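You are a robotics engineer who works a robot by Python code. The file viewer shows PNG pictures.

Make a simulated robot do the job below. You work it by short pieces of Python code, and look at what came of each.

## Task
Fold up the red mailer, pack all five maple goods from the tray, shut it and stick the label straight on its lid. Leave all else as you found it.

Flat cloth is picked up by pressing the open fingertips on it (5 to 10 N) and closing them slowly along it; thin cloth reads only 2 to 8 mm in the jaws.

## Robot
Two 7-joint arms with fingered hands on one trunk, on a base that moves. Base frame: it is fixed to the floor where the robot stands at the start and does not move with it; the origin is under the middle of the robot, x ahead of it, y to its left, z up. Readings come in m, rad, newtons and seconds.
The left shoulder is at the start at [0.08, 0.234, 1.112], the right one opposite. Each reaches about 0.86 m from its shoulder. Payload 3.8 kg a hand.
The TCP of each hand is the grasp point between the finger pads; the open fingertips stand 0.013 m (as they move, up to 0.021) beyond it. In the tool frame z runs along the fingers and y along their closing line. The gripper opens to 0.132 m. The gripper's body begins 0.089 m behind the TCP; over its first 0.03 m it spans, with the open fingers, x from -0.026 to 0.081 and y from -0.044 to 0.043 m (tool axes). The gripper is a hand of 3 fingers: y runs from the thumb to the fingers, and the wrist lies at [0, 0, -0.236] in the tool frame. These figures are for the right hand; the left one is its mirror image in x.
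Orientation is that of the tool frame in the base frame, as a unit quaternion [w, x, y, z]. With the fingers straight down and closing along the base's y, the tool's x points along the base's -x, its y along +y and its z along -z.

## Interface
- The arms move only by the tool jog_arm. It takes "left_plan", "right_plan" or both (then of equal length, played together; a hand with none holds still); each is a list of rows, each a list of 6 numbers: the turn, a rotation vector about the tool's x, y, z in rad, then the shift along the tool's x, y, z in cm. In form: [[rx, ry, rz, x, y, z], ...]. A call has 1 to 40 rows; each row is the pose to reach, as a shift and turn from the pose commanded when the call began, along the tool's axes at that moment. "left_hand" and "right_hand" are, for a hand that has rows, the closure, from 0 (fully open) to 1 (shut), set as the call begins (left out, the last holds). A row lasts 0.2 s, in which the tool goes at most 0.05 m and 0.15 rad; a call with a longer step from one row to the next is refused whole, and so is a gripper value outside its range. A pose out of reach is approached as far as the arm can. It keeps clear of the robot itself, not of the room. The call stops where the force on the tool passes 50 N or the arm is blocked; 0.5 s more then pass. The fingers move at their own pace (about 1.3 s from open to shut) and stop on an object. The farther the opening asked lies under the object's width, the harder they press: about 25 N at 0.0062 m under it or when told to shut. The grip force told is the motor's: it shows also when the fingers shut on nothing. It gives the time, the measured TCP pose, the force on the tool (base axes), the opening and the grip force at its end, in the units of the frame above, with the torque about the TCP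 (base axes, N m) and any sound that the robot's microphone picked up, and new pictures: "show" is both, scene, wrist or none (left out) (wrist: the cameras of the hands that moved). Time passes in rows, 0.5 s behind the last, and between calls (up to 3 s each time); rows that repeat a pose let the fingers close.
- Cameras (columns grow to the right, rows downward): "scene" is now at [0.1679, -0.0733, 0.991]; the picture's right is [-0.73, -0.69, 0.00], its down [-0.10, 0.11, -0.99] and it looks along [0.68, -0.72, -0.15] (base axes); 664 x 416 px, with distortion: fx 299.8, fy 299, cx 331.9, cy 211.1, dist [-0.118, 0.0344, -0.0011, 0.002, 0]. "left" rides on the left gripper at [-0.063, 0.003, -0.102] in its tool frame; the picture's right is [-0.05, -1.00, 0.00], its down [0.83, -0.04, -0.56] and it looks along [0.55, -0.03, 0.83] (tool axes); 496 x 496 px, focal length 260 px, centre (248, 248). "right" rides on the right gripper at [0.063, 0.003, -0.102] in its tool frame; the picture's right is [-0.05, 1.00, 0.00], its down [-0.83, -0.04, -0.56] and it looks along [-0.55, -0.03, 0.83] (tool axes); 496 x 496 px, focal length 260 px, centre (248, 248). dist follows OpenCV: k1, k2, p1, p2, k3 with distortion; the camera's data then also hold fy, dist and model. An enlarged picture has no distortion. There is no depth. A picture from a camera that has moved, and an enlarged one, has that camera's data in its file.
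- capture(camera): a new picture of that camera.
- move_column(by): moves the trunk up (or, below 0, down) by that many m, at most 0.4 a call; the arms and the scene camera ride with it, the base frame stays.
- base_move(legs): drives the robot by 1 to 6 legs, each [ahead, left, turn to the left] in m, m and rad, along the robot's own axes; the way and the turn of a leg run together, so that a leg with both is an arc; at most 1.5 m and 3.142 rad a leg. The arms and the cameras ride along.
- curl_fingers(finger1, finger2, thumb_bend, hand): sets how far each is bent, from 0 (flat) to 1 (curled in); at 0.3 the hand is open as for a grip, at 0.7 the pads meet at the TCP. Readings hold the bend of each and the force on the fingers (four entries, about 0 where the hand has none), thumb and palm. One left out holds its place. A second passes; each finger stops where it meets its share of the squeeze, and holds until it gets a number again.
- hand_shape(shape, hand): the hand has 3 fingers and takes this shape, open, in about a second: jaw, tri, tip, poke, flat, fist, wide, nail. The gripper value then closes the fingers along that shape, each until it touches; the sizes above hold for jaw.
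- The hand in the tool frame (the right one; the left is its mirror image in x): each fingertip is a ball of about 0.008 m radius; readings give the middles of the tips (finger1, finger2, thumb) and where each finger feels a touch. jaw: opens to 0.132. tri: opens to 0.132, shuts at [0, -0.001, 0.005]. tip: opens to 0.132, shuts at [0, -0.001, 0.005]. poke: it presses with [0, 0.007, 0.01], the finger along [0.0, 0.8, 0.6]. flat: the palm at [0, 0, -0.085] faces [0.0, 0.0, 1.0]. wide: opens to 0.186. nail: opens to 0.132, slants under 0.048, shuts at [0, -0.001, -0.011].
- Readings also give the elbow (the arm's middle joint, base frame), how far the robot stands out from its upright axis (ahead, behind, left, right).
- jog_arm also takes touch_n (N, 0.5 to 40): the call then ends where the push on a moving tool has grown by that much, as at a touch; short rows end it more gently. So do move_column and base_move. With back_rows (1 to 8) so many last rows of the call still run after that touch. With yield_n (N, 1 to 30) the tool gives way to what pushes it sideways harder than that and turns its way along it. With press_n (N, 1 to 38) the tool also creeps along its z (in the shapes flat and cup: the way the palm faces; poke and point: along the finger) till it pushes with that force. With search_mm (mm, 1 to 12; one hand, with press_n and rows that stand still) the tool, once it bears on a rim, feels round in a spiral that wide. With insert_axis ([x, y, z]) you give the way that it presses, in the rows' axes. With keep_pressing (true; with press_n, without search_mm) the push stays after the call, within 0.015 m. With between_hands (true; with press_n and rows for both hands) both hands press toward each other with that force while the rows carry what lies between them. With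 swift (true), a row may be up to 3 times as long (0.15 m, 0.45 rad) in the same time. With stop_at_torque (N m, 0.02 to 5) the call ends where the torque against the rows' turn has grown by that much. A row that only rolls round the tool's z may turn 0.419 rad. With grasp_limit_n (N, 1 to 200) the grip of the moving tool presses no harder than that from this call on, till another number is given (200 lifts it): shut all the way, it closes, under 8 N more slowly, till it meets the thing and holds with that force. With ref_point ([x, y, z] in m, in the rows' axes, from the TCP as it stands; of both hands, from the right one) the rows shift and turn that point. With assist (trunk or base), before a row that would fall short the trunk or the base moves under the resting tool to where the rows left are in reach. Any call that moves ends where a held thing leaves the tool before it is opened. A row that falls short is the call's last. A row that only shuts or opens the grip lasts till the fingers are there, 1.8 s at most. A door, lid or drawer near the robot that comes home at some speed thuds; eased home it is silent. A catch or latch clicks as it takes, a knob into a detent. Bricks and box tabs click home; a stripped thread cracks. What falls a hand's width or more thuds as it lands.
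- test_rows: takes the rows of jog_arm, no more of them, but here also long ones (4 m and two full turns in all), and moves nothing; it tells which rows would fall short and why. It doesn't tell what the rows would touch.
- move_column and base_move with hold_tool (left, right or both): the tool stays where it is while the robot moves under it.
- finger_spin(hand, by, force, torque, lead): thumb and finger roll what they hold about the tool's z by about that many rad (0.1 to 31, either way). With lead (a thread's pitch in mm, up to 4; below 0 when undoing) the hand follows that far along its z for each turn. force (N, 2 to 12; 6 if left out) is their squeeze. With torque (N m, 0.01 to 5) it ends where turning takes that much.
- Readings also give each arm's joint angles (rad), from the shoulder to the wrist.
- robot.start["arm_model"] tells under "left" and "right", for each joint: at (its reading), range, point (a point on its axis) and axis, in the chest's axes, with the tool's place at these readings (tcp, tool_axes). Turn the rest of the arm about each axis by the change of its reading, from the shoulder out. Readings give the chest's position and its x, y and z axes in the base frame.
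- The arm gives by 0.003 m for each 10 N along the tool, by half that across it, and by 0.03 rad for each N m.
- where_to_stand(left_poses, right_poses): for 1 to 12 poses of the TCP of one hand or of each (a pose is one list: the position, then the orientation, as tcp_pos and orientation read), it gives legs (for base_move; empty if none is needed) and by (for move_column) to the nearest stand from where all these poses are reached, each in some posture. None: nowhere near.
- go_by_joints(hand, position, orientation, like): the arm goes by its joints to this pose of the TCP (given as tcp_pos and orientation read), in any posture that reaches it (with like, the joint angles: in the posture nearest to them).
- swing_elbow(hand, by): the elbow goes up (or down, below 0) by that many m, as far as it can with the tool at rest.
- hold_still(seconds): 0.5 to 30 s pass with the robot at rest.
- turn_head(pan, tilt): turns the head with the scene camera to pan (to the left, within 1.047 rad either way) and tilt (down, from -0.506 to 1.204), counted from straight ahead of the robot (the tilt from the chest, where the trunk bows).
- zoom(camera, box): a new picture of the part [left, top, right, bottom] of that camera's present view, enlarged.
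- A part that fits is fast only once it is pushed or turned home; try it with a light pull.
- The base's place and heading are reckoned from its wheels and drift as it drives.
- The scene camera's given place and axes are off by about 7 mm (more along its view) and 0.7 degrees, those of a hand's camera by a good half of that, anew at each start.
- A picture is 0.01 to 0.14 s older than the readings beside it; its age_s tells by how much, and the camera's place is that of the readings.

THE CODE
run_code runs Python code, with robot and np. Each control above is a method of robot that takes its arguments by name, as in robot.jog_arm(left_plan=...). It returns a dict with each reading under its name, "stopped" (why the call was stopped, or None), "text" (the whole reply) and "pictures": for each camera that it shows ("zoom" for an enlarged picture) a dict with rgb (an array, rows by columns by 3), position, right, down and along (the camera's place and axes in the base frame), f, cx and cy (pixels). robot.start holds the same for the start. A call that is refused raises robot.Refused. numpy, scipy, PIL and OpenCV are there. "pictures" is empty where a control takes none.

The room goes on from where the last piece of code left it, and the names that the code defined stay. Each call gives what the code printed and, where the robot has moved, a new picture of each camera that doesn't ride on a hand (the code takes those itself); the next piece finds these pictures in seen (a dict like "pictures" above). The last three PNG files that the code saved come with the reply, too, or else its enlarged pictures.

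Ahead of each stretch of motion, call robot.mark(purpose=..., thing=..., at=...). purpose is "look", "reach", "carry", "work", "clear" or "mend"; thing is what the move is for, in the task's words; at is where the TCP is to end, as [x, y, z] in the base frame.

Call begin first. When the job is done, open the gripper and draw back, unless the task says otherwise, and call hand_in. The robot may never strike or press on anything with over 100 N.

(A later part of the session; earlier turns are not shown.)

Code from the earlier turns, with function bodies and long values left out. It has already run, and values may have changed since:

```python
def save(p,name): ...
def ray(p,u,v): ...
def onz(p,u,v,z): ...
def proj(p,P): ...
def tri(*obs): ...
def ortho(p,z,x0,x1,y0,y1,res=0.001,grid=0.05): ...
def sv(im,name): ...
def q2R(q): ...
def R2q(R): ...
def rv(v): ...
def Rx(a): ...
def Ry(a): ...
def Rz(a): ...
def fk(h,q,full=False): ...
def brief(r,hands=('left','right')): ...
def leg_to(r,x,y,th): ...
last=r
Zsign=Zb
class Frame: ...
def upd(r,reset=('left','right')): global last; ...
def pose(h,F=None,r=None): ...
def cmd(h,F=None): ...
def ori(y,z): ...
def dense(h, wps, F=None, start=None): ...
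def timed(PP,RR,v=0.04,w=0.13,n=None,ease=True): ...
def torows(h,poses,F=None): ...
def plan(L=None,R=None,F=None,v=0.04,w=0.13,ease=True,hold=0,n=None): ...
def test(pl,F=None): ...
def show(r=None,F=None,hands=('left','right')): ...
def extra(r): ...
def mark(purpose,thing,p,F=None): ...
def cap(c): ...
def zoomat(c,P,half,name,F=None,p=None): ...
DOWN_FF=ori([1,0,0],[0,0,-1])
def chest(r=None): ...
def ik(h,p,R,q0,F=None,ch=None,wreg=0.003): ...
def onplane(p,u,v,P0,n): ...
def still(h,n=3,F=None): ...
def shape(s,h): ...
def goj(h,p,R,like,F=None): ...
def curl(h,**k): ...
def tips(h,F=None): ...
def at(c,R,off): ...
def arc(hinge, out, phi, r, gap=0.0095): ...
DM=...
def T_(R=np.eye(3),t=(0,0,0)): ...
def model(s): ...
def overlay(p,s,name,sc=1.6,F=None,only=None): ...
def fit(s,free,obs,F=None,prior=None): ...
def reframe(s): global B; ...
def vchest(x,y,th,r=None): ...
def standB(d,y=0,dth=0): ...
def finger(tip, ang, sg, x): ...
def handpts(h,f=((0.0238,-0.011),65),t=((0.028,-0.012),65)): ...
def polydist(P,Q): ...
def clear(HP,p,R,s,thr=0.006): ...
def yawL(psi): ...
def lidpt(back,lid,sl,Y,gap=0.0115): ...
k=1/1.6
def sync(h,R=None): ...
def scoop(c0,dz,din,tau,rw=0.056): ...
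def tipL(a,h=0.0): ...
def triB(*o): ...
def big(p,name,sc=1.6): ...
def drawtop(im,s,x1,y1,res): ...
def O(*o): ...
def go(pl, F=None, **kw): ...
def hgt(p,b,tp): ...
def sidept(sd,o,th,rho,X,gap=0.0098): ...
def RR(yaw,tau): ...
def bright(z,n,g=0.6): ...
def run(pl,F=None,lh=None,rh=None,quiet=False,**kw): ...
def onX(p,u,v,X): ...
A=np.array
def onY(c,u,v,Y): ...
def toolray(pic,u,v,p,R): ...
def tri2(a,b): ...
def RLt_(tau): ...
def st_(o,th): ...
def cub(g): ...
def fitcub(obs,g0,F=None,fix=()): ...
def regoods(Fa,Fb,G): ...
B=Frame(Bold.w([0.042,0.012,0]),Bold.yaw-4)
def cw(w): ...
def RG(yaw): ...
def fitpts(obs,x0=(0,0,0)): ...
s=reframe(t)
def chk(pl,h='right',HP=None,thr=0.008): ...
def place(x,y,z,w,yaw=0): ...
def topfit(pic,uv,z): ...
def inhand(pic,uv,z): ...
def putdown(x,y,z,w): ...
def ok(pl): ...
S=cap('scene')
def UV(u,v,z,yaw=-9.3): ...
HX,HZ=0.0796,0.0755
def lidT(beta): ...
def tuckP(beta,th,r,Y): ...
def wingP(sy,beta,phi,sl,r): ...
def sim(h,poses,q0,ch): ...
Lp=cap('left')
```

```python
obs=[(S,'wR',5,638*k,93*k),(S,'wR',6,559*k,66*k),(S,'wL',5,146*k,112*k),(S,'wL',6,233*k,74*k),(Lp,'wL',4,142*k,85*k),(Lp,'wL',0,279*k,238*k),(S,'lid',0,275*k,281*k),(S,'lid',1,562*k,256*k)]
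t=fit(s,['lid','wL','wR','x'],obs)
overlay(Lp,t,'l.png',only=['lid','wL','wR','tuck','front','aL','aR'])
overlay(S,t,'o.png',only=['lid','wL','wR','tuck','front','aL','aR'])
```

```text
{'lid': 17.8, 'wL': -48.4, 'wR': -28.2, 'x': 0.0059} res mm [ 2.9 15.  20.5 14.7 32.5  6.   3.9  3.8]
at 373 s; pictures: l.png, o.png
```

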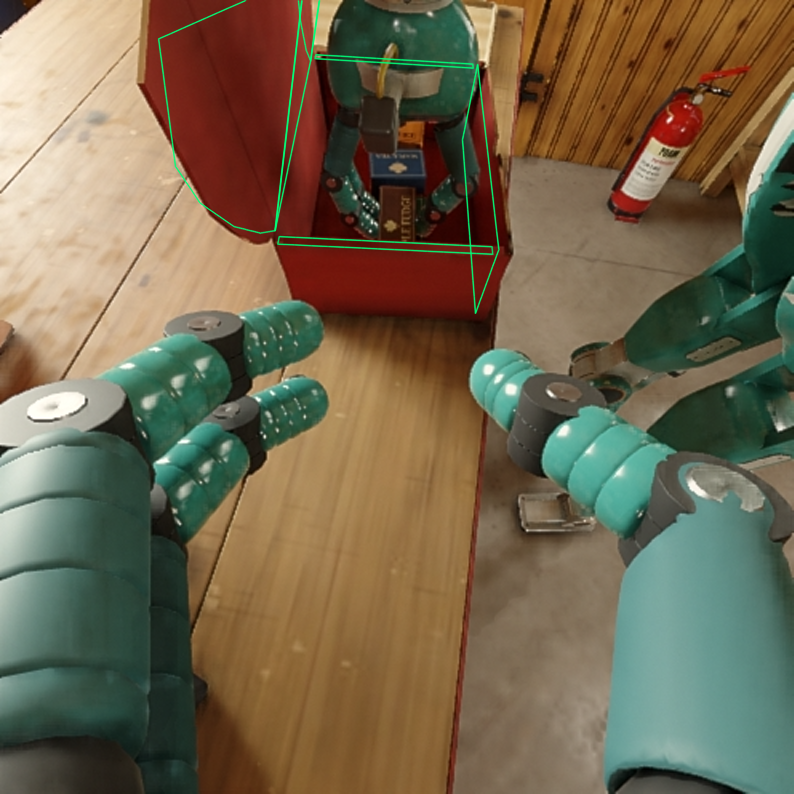

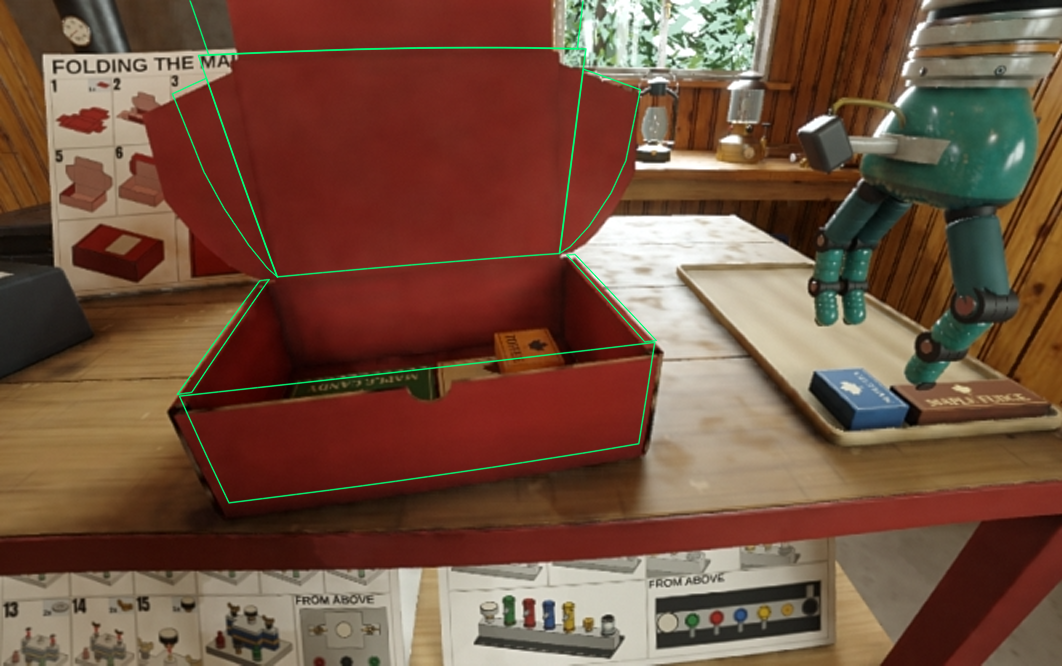

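```python
obs=[(S,'wR',5,638*k,93*k),(S,'wR',6,559*k,66*k),(S,'wL',5,146*k,112*k),(S,'wL',6,233*k,74*k),(Lp,'wL',5,142*k,85*k),(Lp,'wL',0,279*k,238*k),(S,'lid',0,275*k,281*k),(S,'lid',1,562*k,256*k),(S,'lid',2,559*k,52*k)]
t=fit(s,['lid','wL','wR'],obs)
overlay(Lp,t,'l.png',only=['lid','wL','wR','tuck','front','aL','aR'])
overlay(S,t,'o.png',only=['lid','wL','wR','tuck','front','aL','aR'])
```

```text
{'lid': -8.4, 'wL': 0.3, 'wR': 2.5} res mm [1.6 2.  0.6 3.5 4.2 5.9 1.6 1.3 4.1]
at 373 s; pictures: l.png, o.png
```

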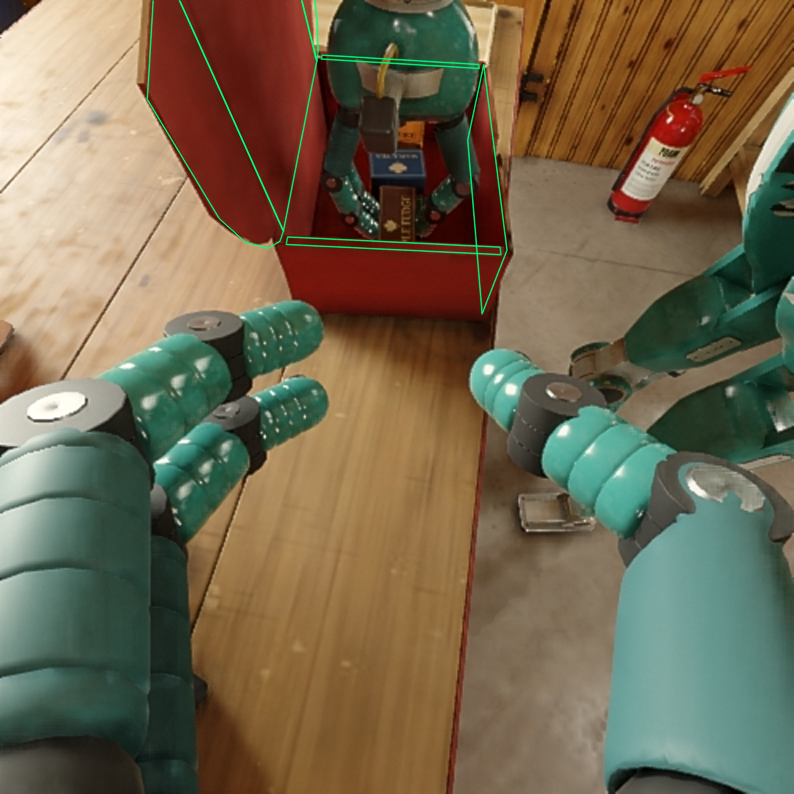

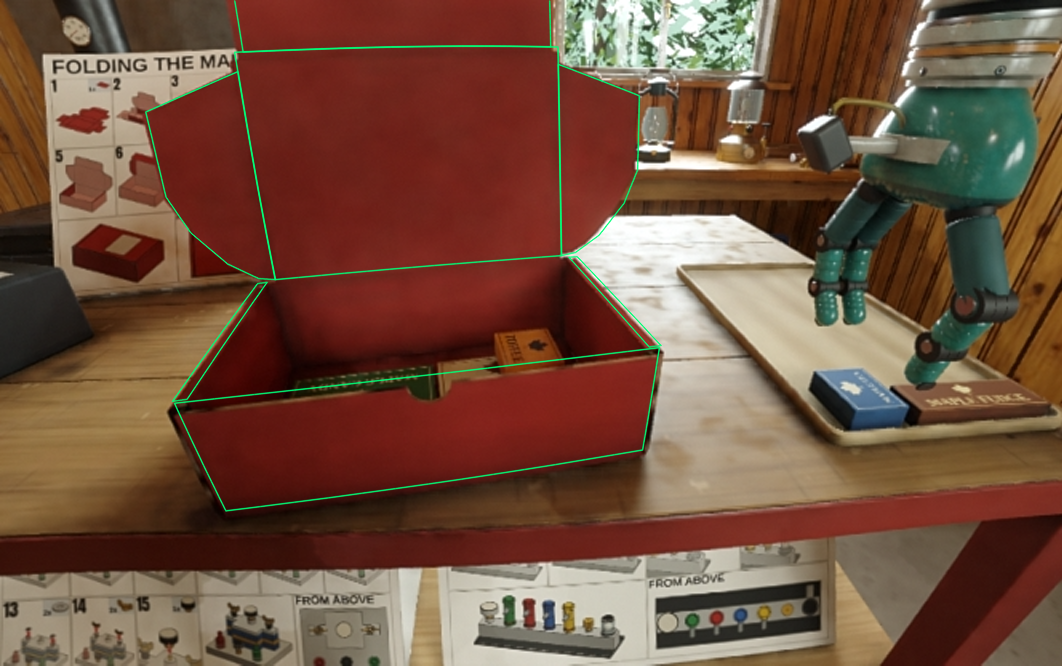

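```python
s=dict(t); DM['LD']=0.154
def tuckP(beta,th,r,Y):
    c=A([HX,Y,HZ])+Ry(-beta)@A([0,0,0.154]); return c+Ry(-beta-th)@A([0,0,r])
def SH(sy,psi,pit,flip,beta=0):
    z=A([0,-sy,0.]); y=A([-1.,0,0]) if flip else A([1.,0,0]); R=np.c_[np.cross(y,z),y,z]
    return Ry(-beta)@Rz(sy*psi)@Rx(sy*pit)@R
print(SH(-1,0,30,0)[:,2],SH(1,90,30,0)[:,2],SH(-1,90,30,0)[:,2])
qR=A(last['right_joint angles']); qL=A(last['left_joint angles'])
for d in (0.48,0.56):
  ch=vchest(*standB(d,0.015))
  for flip in (0,1):
    print('d',d,'flip',flip,'TUCK')
    q0=qR.copy(); q0[6]+=np.pi*flip
    ps=[(tuckP(b,th,0.043,-0.092),SH(-1,15,10,flip,a)) for b,th,a in ((-9,-3,-12),(-9,50,55),(-9,108,105))]
    for o in sim('right',ps,q0,ch): print('  ',*o)
    print('WING')
    ps=[(wingP(-1,b,ph,0.105,0.047),SH(-1,ps_,pi,flip,bb)) for b,ph,ps_,pi,bb in ((-9,0,0,25,-9),(-5,35,50,25,-5),(0,70,70,25,0),(0,100,75,25,0),(25,100,75,25,15),(50,100,75,25,25))]
    for o in sim('right',ps,q0,ch): print('  ',*o)
```

```text
[ 0.     0.866 -0.5  ] [ 0.866 -0.    -0.5  ] [ 0.866  0.    -0.5  ]
d 0.48 flip 0 TUCK
   [ 1.03  0.69 -0.22  1.28 -1.21  1.24 -2.31] 0.0 0.0 [-0.2  -0.38  0.2 ]
   [ 0.69  0.48  0.05  1.8  -1.57  1.05 -3.  ] 0.0216 0.25 [-0.27 -0.35  0.1 ]
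   [ 1.38  1.   -1.68  1.26 -2.41 -1.24 -2.53] 0.0 0.0 [-0.2  -0.42  0.3 ]
WING
   [ 1.17  0.73 -0.42  0.81 -1.1   1.65 -2.8 ] 0.0 0.0 [-0.19 -0.37  0.24]
   [ 0.62  0.77 -0.13  2.02 -2.07  1.14 -1.53] 0.0 0.0 [-0.3  -0.43  0.13]
   [ 0.64  0.79 -0.4   2.31 -2.73  1.25 -0.87] 0.0 0.0 [-0.3  -0.43  0.13]
   [ 0.93  0.95 -0.8   2.33 -2.85  1.31 -0.43] 0.0 0.0 [-0.25 -0.44  0.21]
   [ 0.07 -0.4   0.02  2.37 -2.86  1.01 -2.24] 0.0054 0.067 [-0.47 -0.1   0.02]
   [-0.17 -0.26 -0.17  2.28 -2.77  0.54 -2.29] 0.0 0.0 [-0.54 -0.14  0.01]
d 0.48 flip 1 TUCK
   [ 1.05  0.77 -0.34  1.28 -1.09  1.16  0.79] 0.0 0.0 [-0.21 -0.39  0.22]
   [ 0.73  0.55 -0.04  1.52 -1.13  1.05 -0.41] 0.0 0.0 [-0.26 -0.36  0.11]
   [ 0.74  0.42  0.01  1.24 -0.93  1.33 -1.57] 0.0 0.0 [-0.26 -0.33  0.1 ]
WING
   [ 1.27  0.86 -0.83  0.81 -0.74  1.52  0.24] 0.0 0.0 [-0.19 -0.39  0.28]
   [ 0.64  0.88 -0.22  2.02 -2.03  1.03  1.67] 0.0 0.0 [-0.3  -0.45  0.16]
   [ 0.61  0.71 -0.34  2.3  -2.73  1.29  2.18] 0.0 0.0 [-0.3  -0.41  0.11]
   [ 0.81  0.83 -0.63  2.32 -2.86  1.36  2.53] 0.0 0.001 [-0.26 -0.42  0.16]
   [ 0.07 -0.4   0.02  2.37 -2.86  1.01  0.9 ] 0.0054 0.067 [-0.47 -0.1   0.02]
   [-0.18 -0.27 -0.16  2.28 -2.75  0.55  0.82] 0.0 0.0 [-0.54 -0.14  0.01]
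d 0.56 flip 0 TUCK
   [ 1.34  0.57 -0.26  0.62 -1.2   1.38 -2.63] 0.0 0.0 [-0.23 -0.31  0.27]
   [ 0.84  0.55 -0.09  1.57 -1.57  0.9  -3.  ] 0.029 0.346 [-0.31 -0.36  0.14]
   [ 1.43  0.67 -1.83  0.58 -2.3  -1.51 -2.29] 0.0 0.0 [-0.24 -0.32  0.27]
WING
   [ 1.41  0.55 -0.1   0.29 -1.56  1.7  -3.  ] 0.0203 0.12 [-0.23 -0.3   0.29]
   [ 0.8   0.65 -0.13  1.68 -2.07  1.14 -1.74] 0.0 0.0 [-0.33 -0.38  0.14]
   [ 0.8   0.79 -0.48  2.01 -2.66  1.09 -0.92] 0.0 0.0 [-0.34 -0.41  0.16]
   [ 1.05  0.92 -0.85  2.03 -2.78  1.12 -0.49] 0.0 0.0 [-0.31 -0.42  0.23]
   [ 0.35 -0.4   0.2   2.12 -2.86  0.98 -2.27] 0.0046 0.065 [-0.48 -0.1   0.03]
   [ 0.11 -0.25 -0.03  2.06 -2.8   0.56 -2.24] 0.0 0.0 [-0.54 -0.15  0.01]
d 0.56 flip 1 TUCK
   [ 1.37  0.63 -0.52  0.62 -0.95  1.31  0.47] 0.0 0.0 [-0.23 -0.32  0.29]
   [ 0.99  0.56 -0.17  1.06 -0.97  1.11 -0.65] 0.0 0.0 [-0.28 -0.34  0.17]
   [ 1.1   0.44 -0.16  0.57 -0.76  1.49 -1.85] 0.0 0.0 [-0.26 -0.3   0.19]
WING
   [ 1.53  0.63 -1.47  0.19 -0.24  1.6  -0.01] 0.0198 0.116 [-0.22 -0.3   0.31]
   [ 1.58  0.54 -1.35  0.03 -0.48  1.42  0.37] 0.0744 0.436 [-0.22 -0.27  0.32]
   [ 1.68  0.46 -1.19  0.03 -0.92  1.32  0.75] 0.1208 0.693 [-0.21 -0.23  0.35]
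   [ 1.81  0.3  -1.09  0.03 -1.46  1.28  1.26] 0.1273 0.721 [-0.22 -0.17  0.38]
   [ 1.01  0.02  0.07  0.03 -0.1   1.34 -1.5 ] 0.1421 0.821 [-0.29 -0.18  0.13]
   [ 0.91 -0.04  0.03  0.03  0.02  1.48 -1.67] 0.1182 0.697 [-0.31 -0.17  0.11]
at 373 s; pictures: none, as the robot has not moved
```

```python
ch=None
for pit in (30,40,50,60):
    print('TUCK pit',pit)
    ps=[(tuckP(b,th,0.045,-0.085),SH(-1,0,pit,0,a)) for b,th,a in ((-9,-3,-8),(-9,20,20),(-9,50,50),(-9,80,75),(-9,108,90))]
    for o in sim('right',ps,qR,ch): print('  ',*o)
for h,sy,q0 in (('right',-1,qR),('left',1,qL)):
  for pi in (35,48):
    print('WING',h,pi)
    ps=[(wingP(sy,b,ph,0.108,0.048),SH(sy,ps_,pi,0,bb)) for b,ph,ps_,bb in ((-9,0,10,-9),(-5,35,45,-5),(0,70,65,0),(0,100,55,0),(25,100,50,5),(50,100,45,10))]
    for o in sim(h,ps,q0,ch): print('  ',*o)
```

```text
TUCK pit 30
   [ 1.47  0.68 -0.63  0.72 -1.05  1.61 -2.67] 0.0 0.0 [-0.16 -0.32  0.32]
   [ 1.16  0.71 -0.28  1.3  -1.38  1.41 -2.75] 0.0 0.0 [-0.19 -0.37  0.24]
   [ 0.89  0.71 -0.16  1.7  -1.57  1.14 -3.  ] 0.0023 0.026 [-0.24 -0.39  0.17]
   [ 1.61  1.31 -1.7   1.84 -2.23 -0.38 -2.22] 0.0 0.0 [-0.26 -0.47  0.39]
   [ 1.21  1.25 -1.32  1.82 -2.32 -0.37 -2.53] 0.0 0.0 [-0.27 -0.48  0.31]
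TUCK pit 40
   [ 1.6   0.67 -0.84  0.65 -1.03  1.64 -2.68] 0.0 0.0 [-0.15 -0.31  0.35]
   [ 1.26  0.83 -0.5   1.37 -1.37  1.33 -2.64] 0.0 0.0 [-0.19 -0.39  0.28]
   [ 1.    0.98 -0.47  1.81 -1.58  0.88 -2.79] 0.0 0.0 [-0.25 -0.44  0.24]
   [ 1.14  1.28 -1.06  1.99 -2.21  0.09 -2.38] 0.0 0.0 [-0.28 -0.49  0.31]
   [ 0.81  1.11 -0.78  1.96 -2.45  0.03 -2.58] 0.0 0.0 [-0.3  -0.48  0.22]
TUCK pit 50
   [ 1.74  0.63 -1.05  0.55 -1.01  1.69 -2.71] 0.0 0.0 [-0.15 -0.28  0.39]
   [ 1.42  0.93 -0.76  1.41 -1.35  1.27 -2.54] 0.0 0.0 [-0.19 -0.4   0.33]
   [ 1.28  1.19 -0.89  1.92 -1.73  0.69 -2.42] 0.0 0.0 [-0.25 -0.46  0.33]
   [ 0.84  1.06 -0.61  2.1  -2.42  0.55 -2.38] 0.0 0.0 [-0.29 -0.47  0.22]
   [ 0.59  0.86 -0.47  2.07 -2.62  0.38 -2.65] 0.0 0.0 [-0.32 -0.44  0.14]
TUCK pit 60
   [ 1.86  0.53 -1.24  0.37 -1.01  1.77 -2.77] 0.0001 0.001 [-0.15 -0.24  0.41]
   [ 1.62  0.98 -1.02  1.44 -1.35  1.24 -2.43] 0.0 0.0 [-0.19 -0.39  0.38]
   [ 1.44  1.2  -1.04  1.99 -1.97  0.81 -2.1 ] 0.0 0.0 [-0.24 -0.45  0.36]
   [ 0.77  0.86 -0.47  2.19 -2.64  0.89 -2.34] 0.0 0.0 [-0.28 -0.43  0.17]
   [ 0.49  0.56 -0.32  2.15 -2.82  0.65 -2.75] 0.0 0.0 [-0.34 -0.37  0.07]
WING right 35
   [ 1.19  0.84 -0.56  1.05 -1.16  1.48 -2.56] 0.0 0.0 [-0.2  -0.4   0.26]
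   [ 0.87  1.03 -0.43  1.88 -1.78  1.07 -1.54] 0.0 0.0 [-0.28 -0.46  0.22]
   [ 0.88  1.01 -0.57  2.22 -2.38  1.2  -0.82] 0.0 0.0 [-0.28 -0.46  0.22]
   [ 0.92  1.05 -0.62  2.16 -2.23  1.05 -0.98] 0.0 0.0 [-0.27 -0.46  0.23]
   [ 0.64  0.97 -0.46  2.29 -2.34  1.02 -1.16] 0.0 0.0 [-0.32 -0.46  0.17]
   [ 0.36  0.77 -0.31  2.31 -2.38  0.99 -1.53] 0.0 0.0 [-0.38 -0.43  0.09]
WING right 48
   [ 1.38  0.88 -0.85  1.01 -1.14  1.5  -2.52] 0.0 0.0 [-0.19 -0.39  0.31]
   [ 1.22  1.16 -0.83  1.78 -1.59  1.1  -1.49] 0.0 0.0 [-0.25 -0.46  0.31]
   [ 1.27  1.16 -0.92  2.1  -2.06  1.17 -0.75] 0.0 0.0 [-0.25 -0.46  0.32]
   [ 1.31  1.16 -0.98  2.06 -1.95  1.06 -0.93] 0.0 0.0 [-0.24 -0.45  0.33]
   [ 1.13  1.21 -0.92  2.24 -2.13  0.99 -0.92] 0.0 0.0 [-0.27 -0.48  0.3 ]
   [ 0.78  1.11 -0.71  2.31 -2.32  1.01 -1.1 ] 0.0 0.0 [-0.31 -0.48  0.22]
WING left 35
   [ 1.19  0.91 -0.68  1.17 -1.08  1.34 -2.49] 0.0 0.0 [-0.2   0.44  0.27]
   [ 0.92  1.07 -0.53  1.95 -1.85  1.01 -1.39] 0.0 0.0 [-0.26  0.5   0.24]
   [ 0.98  1.02 -0.7   2.25 -2.45  1.23 -0.66] 0.0 0.0 [-0.24  0.48  0.24]
   [ 1.01  1.03 -0.72  2.2  -2.32  1.08 -0.83] 0.0 0.0 [-0.24  0.48  0.25]
   [ 0.69  0.91 -0.52  2.33 -2.46  1.11 -1.05] 0.0 0.0 [-0.28  0.48  0.16]
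   [ 0.37  0.64 -0.33  2.34 -2.52  1.1  -1.5 ] 0.0 0.0 [-0.36  0.44  0.07]
WING left 48
   [ 1.39  0.93 -0.94  1.13 -1.08  1.39 -2.44] 0.0 0.0 [-0.18  0.42  0.32]
   [ 1.29  1.17 -0.92  1.84 -1.63  1.05 -1.36] 0.0 0.0 [-0.23  0.49  0.33]
   [ 1.36  1.13 -1.03  2.13 -2.11  1.19 -0.61] 0.0 0.0 [-0.21  0.47  0.33]
   [ 1.41  1.13 -1.08  2.08 -2.01  1.06 -0.78] 0.0 0.0 [-0.21  0.47  0.34]
   [ 1.22  1.16 -1.01  2.27 -2.21  1.04 -0.77] 0.0 0.0 [-0.23  0.49  0.31]
   [ 0.84  1.04 -0.77  2.34 -2.42  1.1  -0.98] 0.0 0.0 [-0.27  0.49  0.21]
at 373 s; pictures: none, as the robot has not moved
```

```python
s['tuck']=-3
p,R=cmd('right')
Rg=SH(-1,0,45,0,5); Pg=tuckP(-9,-3,0.045,-0.085); Ppre=Pg-0.06*Rg[:,2]
print(Pg,Ppre)
pl=plan(R=[(p+[0,0,0.06],R),(A([-0.01,-0.02,0.18]),SH(-1,0,78,0,3)),(A([0.02,-0.11,0.29]),SH(-1,0,50,0,8)),(Ppre,Rg)])
ok(pl)
HP45=handpts('right',((0.0325,-0.0),65),((0.0325,-0.0),65))
```

```text
[ 0.113  -0.085   0.2716] [ 0.1093 -0.1274  0.3139]
12 rows: every row is in reach
right fingertips at the last pose, as now bent (base frame): [[0.685, -0.712, 1.18], [0.689, -0.729, 1.163], [0.643, -0.724, 1.168]]
at 373 s; pictures: scene
```

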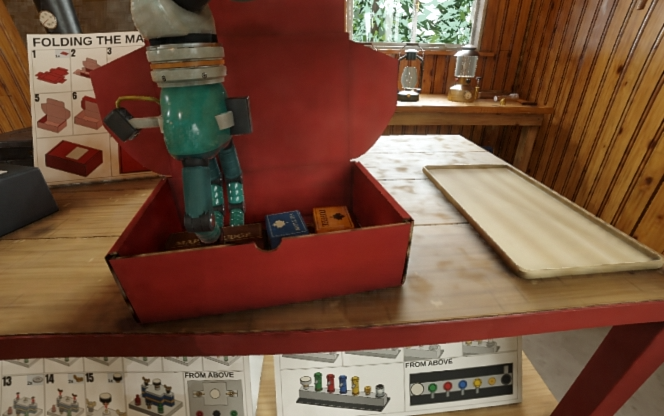

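```python
def HPw(h,w): return handpts(h,((w/2+0.008,0.005),45),((w/2+0.009,0.004),45))
def chk2(h,wps,w,st=None,thr=0.01,step=12):
    PP,RRr=dense(h,wps); HP=HPw(h,w)
    for i in range(0,600,step):
        c=clear(HP,PP[i],RRr[i].as_matrix(),st or s,thr); c=' '.join(x for x in c.split() if 'base' not in x)
        if c: print('   near',PP[i].round(3),c)
wps=[(p+[0,0,0.06],R),(A([-0.01,-0.02,0.18]),SH(-1,0,78,0,3)),(A([0.02,-0.11,0.29]),SH(-1,0,50,0,8)),(A([0.065,-0.135,0.32]),Rg),(Ppre,Rg)]
chk2('right',wps,0.048)
```

```text
at 373 s; pictures: none, as the robot has not moved
```

```python
mark('clear','maple fudge',p+[0,0,0.06])
r=go(plan(R=[(p+[0,0,0.0005],R)]),rh=cw(0.048),grasp_limit_n=200)
mark('reach','red mailer tuck flap',Ppre)
r=go(ok(plan(R=wps)))
mark('look','red mailer tuck flap',Ppre)
r=robot.turn_head(pan=-0.1,tilt=0.25); upd(r,())
S=cap('scene'); overlay(S,s,'o.png',only=['lid','wL','wR','tuck','front'])
Rr=cap('right'); overlay(Rr,s,'r.png',only=['lid','wL','wR','tuck','front','aL','aR'])
```

```text
t 374.5 stopped: None sound: None
  right p [-0.0019  0.0519  0.0372] z [-0.   -0.01 -1.  ] y [ 0.99 -0.1  -0.  ] F [0.4 0.1 0.4] w 0.0481 gf 0.0 ff [0.0, 0.0, 0.0, 0.0, 0.1, 0.0] j [ 1.58  0.35 -1.31  1.23 -1.66  1.5  -1.86]
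   > right joints allow a turn about the tool's z of: [4.887, -1.047]
12 rows: every row is in reach
right fingertips at the last pose, as now bent (base frame): [[0.697, -0.712, 1.181], [0.699, -0.728, 1.164], [0.634, -0.725, 1.168]]
t 377.4 stopped: None sound: None
  right p [ 0.1089 -0.1286  0.3121] z [ 0.07  0.71 -0.7 ] y [ 1.   -0.    0.09] F [-0.3  0.4 -0.6] w 0.048 gf 0.0 ff [0.0, 0.0, 0.0, 0.1, 0.0, 0.0] j [ 1.58  0.84 -0.75  0.92 -1.15  1.59 -2.68]
   > right joints allow a turn about the tool's z of: [5.934, -0.349]
at 379 s; pictures: scene, o.png, r.png
```

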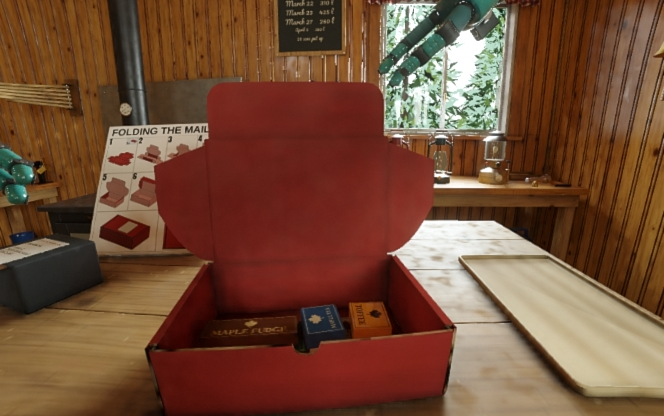

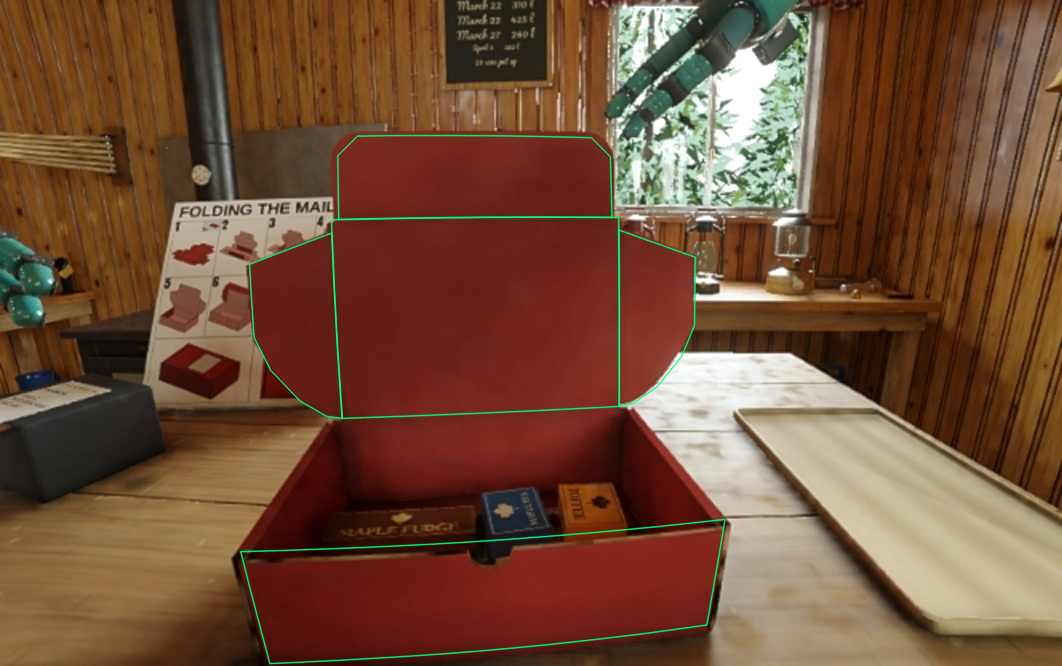

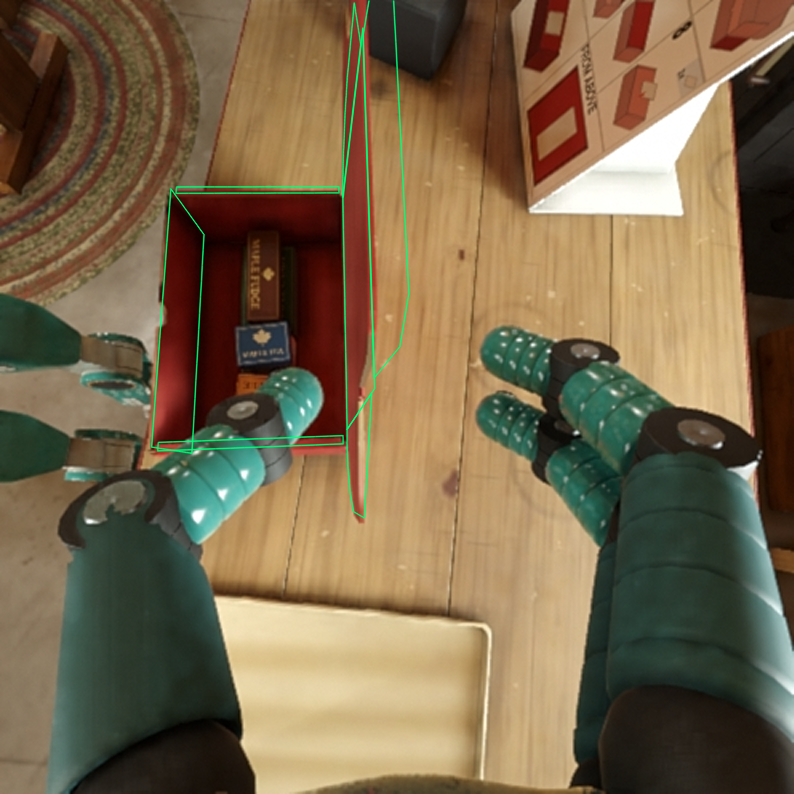

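```python
obs=[(S,'wR',5,695*k,257*k),(S,'wL',5,247*k,265*k),(Rr,'lid',2,361*k,398*k),(Rr,'wR',5,360*k,520*k),(Rr,'tuck',(3,4),372*k,290*k),(Rr,'tuck',(3,4),367*k,100*k),(Lp,'wL',5,142*k,85*k)]
s=fit(s,['lid','wL','wR','tuck'],obs)
be0=s['lid']-0.5; th0=s['tuck']
Pg=tuckP(be0,th0,0.045,-0.085)+[0,0,0.001]; print(Pg)
mark('reach','red mailer tuck flap',Pg)
r=go(ok(plan(R=[(Pg-0.035*Rg[:,2],Rg),(Pg,Rg)],v=0.025)),rh=cw(0.03))
Rr=cap('right'); overlay(Rr,s,'r.png',only=['lid','wL','wR','tuck'])
```

```text
{'lid': -5.9, 'wL': -3.7, 'wR': -0.5, 'tuck': 0.3} res mm [0.6 1.6 4.9 1.3 0.3 0.3 4. ]
[ 0.1017 -0.085   0.2743]
4 rows: every row is in reach
right fingertips at the last pose, as now bent (base frame): [[0.686, -0.67, 1.142], [0.689, -0.686, 1.125], [0.624, -0.683, 1.128]]
t 379.8 stopped: None sound: None
  right p [ 0.1007 -0.0851  0.2715] z [ 0.06  0.71 -0.7 ] y [ 1.   -0.    0.09] F [0.2 0.4 0.7] w 0.029 gf 0.1 ff [0.1, 0.0, 0.0, 0.0, 0.1, 0.1] j [ 1.49  0.82 -0.76  1.09 -1.18  1.46 -2.59]
   > right joints allow a turn about the tool's z of: [6.283, -0.349]
at 380 s; pictures: scene, r.png
```

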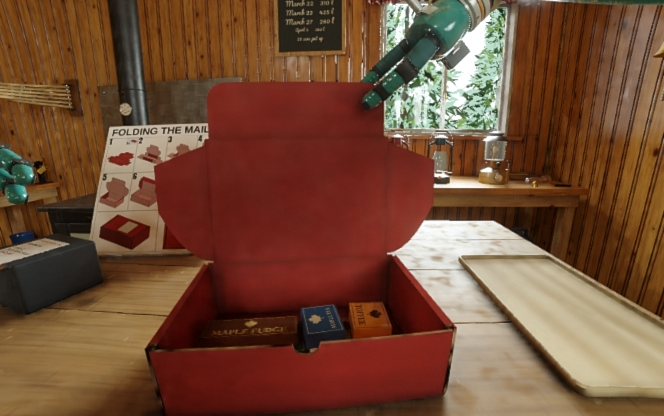

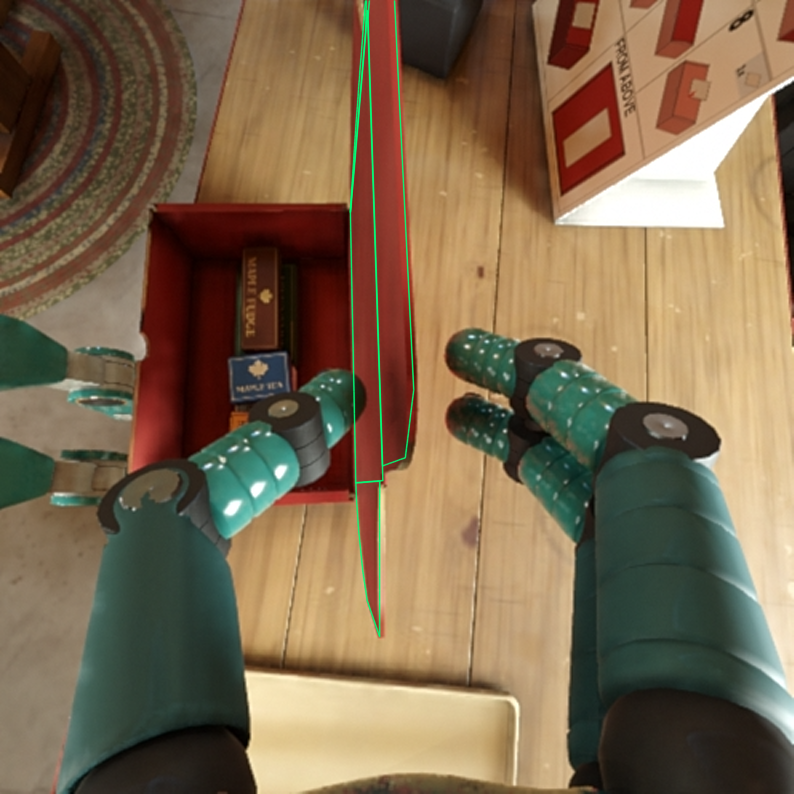

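```python
p,R=cmd('right')
mark('work','red mailer tuck flap',tuckP(-6,108,0.042,-0.082))
r=go(plan(R=[(p,R)],hold=1),rh=1.0,grasp_limit_n=18)
def tp(th,a,b=-6,r_=0.0425):
    R=SH(-1,0,45,0,a); return (tuckP(b,th,r_,-0.082)-0.0045*R[:,2],R)
if r['right_grip_width']<0.008:
    pl=ok(plan(R=[tp(10,19),tp(25,34),tp(42,50),tp(60,63)],w=0.11))
    r=run(pl)
S=cap('scene'); t=dict(s,tuck=60,lid=-5.5); overlay(S,t,'o.png',only=['lid','wL','wR','tuck','front'])
Rr=cap('right'); overlay(Rr,t,'r.png',only=['lid','wL','wR','tuck'])
```

```text
t 381.9 stopped: None sound: None
  right p [ 0.1007 -0.0851  0.2712] z [ 0.06  0.71 -0.7 ] y [ 1.   -0.    0.09] F [-1.2  0.2  0.1] w 0.0 gf 18.0 ff [9.6, 6.8, 0.0, 0.0, 16.5, 0.1] j [ 1.49  0.82 -0.76  1.09 -1.18  1.46 -2.59]
   > right_touch: [[0.0126, 0.0037, 0.0047], [-0.0105, 0.0011, 0.004], [-0.0005, -0.0004, 0.0037]]
   > right joints allow a turn about the tool's z of: [6.283, -0.349]
11 rows: every row is in reach
right fingertips at the last pose, as now bent (base frame): [[0.612, -0.675, 1.125], [0.627, -0.692, 1.115], [0.613, -0.684, 1.107]]
t 384.7 stopped: None sound: None
  right p [ 0.0546 -0.0854  0.2592] z [ 0.64  0.71 -0.31] y [ 0.45 -0.02  0.89] F [-0.9 -1.3  7.9] w 0.0005 gf 17.8 ff [14.7, 7.0, 0.1, 0.0, 17.5, 0.0] j [ 0.97  1.14 -0.64  2.04 -1.94  0.57 -2.54]
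   > right_touch: [[0.0127, 0.0075, 0.0045], [-0.0097, 0.0013, 0.0027], [-0.0022, -0.0006, 0.0049]]
   > right joints allow a turn about the tool's z of: [6.283, -1.571]
at 385 s; pictures: scene, o.png, r.png
```

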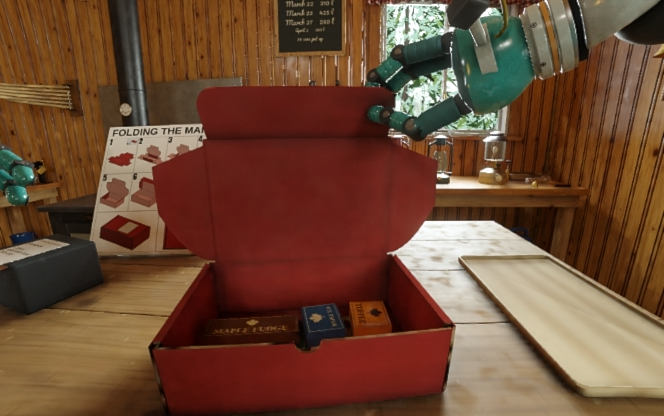

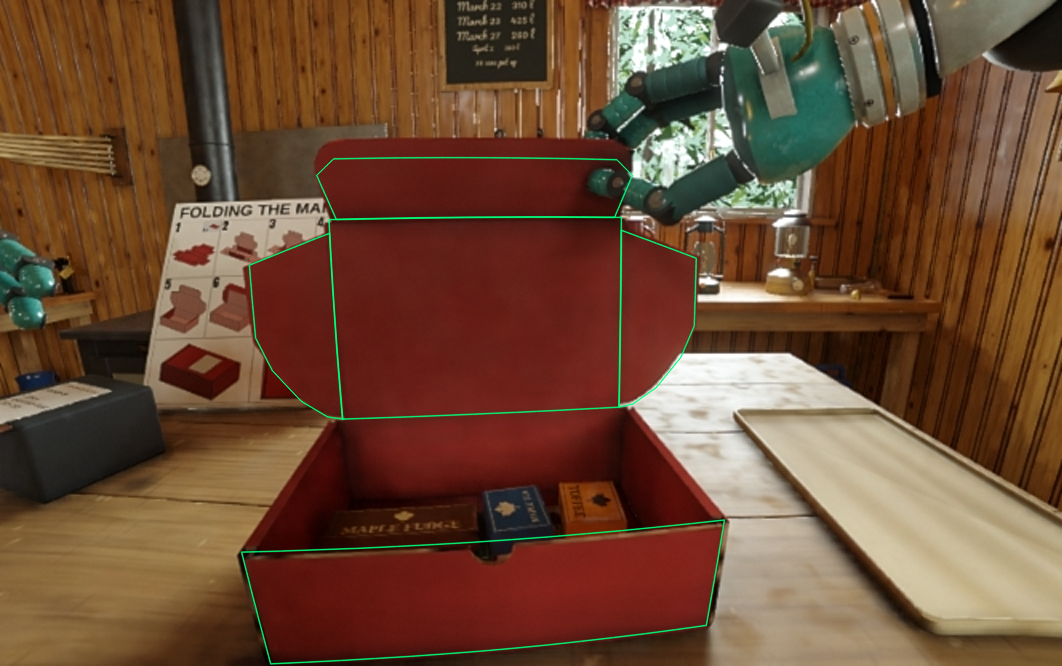

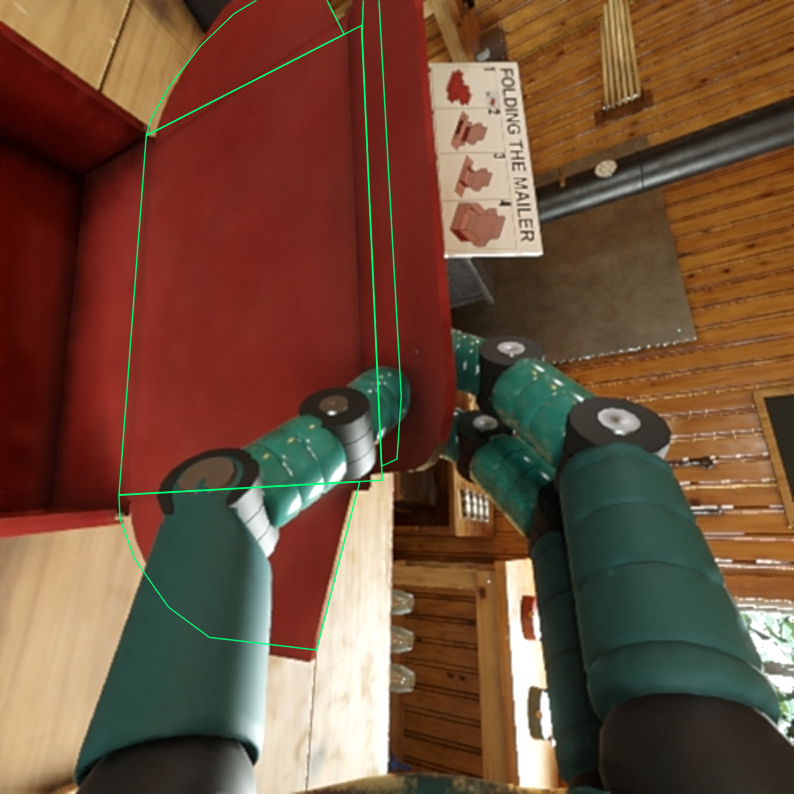

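```python
obs=[(S,'wR',5,698*k,259*k),(S,'wL',5,244*k,266*k),(Rr,'lid',2,369*k,488*k),(Rr,'wR',5,314*k,660*k),(Rr,'wR',6,353*k,490*k),(S,'tuck',(3,4),470*k,139*k),(Rr,'tuck',(3,4),440*k,200*k),(Rr,'lid',0,148*k,136*k),(Rr,'lid',1,120*k,514*k)]
t=fit(dict(s,tuck=45),['lid','wL','wR','tuck','x','y','yaw'],obs)
overlay(Rr,t,'r.png',only=['lid','wL','wR','tuck','aL','aR'])
F=B.R.T@A(last['right_ft_force']); Tq=B.R.T@A(last['right_torque']); p,R=pose('right'); c=model(t)['lid'][2]
print(F,Tq,p,c, 'M crease',(Tq+np.cross(p-c,F))[1],'M hinge',(Tq+np.cross(p-A([HX,0,HZ]),F))[1]); print(last['right_fingertips'],cmd('right')[0])
```

```text
{'lid': -2.4, 'wL': 6.6, 'wR': -5.7, 'tuck': 42.0, 'x': 0.0007, 'y': -0.0045, 'yaw': 0.2} res mm [2.1 0.8 2.2 1.2 1.2 1.1 0.7 3.4 6. ]
[-0.9026 -1.3361  7.9   ] [ 0.1157  0.0715 -0.04  ] [ 0.0546 -0.0854  0.2592] [ 0.0885 -0.1158  0.2293] M crease 0.31221716560669655 M hinge 0.10327967432684942
[[0.0117, 0.0116, 0.0059], [-0.012, 0.0058, 0.0054], [0.0005, -0.0058, 0.0036]] [ 0.0585 -0.0852  0.2551]
at 385 s; pictures: r.png
```

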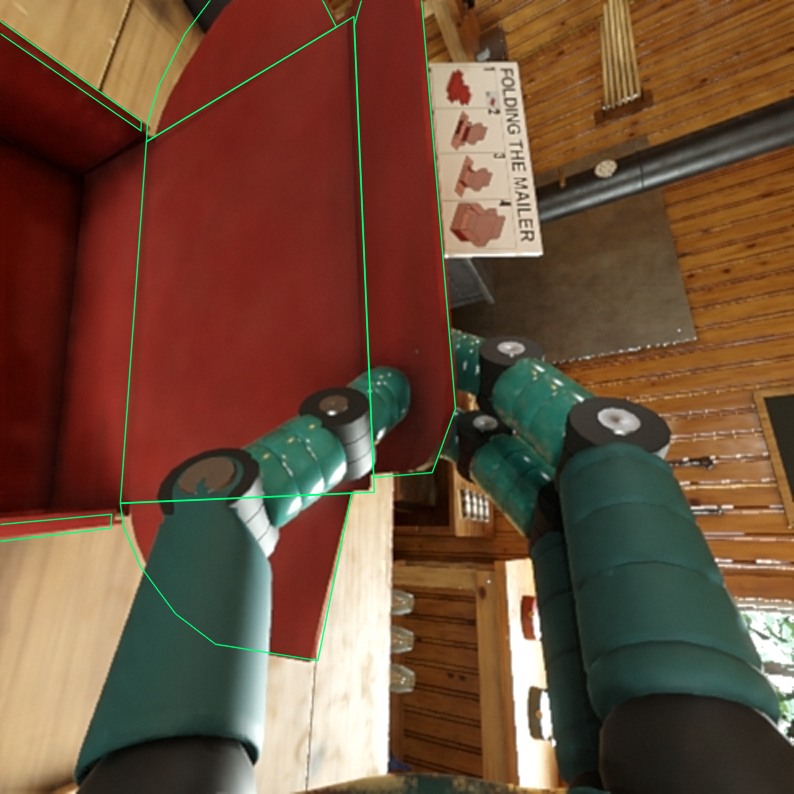

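```python
pl=ok(plan(R=[tp(78,76,-7),tp(96,87,-7),tp(112,95,-7)],w=0.09,v=0.01))
r=run(pl)
S=cap('scene'); t=dict(t,tuck=98,lid=-4); overlay(S,t,'o.png',only=['lid','wL','wR','tuck','front'])
Rr=cap('right'); overlay(Rr,t,'r.png',only=['lid','wL','wR','tuck'])
def mom(t):
    F=B.R.T@A(last['right_ft_force']); Tq=B.R.T@A(last['right_torque']); p,R=pose('right'); c=model(t)['lid'][2]
    print(F.round(1),Tq.round(2),'M crease',(Tq+np.cross(p-c,F))[1].round(3),'M hinge',(Tq+np.cross(p-A([HX,0,HZ]),F))[1].round(3))
mom(t)
```

```text
8 rows: every row is in reach
right fingertips at the last pose, as now bent (base frame): [[0.603, -0.675, 1.088], [0.621, -0.691, 1.084], [0.612, -0.685, 1.072]]
t 386.8 stopped: None sound: None
  right p [ 0.0518 -0.0864  0.2202] z [0.71 0.7  0.07] y [-0.1  -0.01  1.  ] F [-0.3 -1.   6.3] w 0.0 gf 17.4 ff [9.6, 10.9, 0.1, 0.1, 14.6, 0.0] j [ 0.61  0.93 -0.55  2.02 -2.56  0.15 -2.72]
   > right_touch: [[0.0117, 0.0022, 0.0049], [-0.0129, 0.0035, 0.0052], [0.0005, -0.0001, 0.0027]]
   > right joints allow a turn about the tool's z of: [5.76, -0.524]
[-0.3 -1.   6.3] [ 0.05 -0.11 -0.06] M crease 0.146 M hinge 0.021
at 387 s; pictures: scene, o.png, r.png
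```

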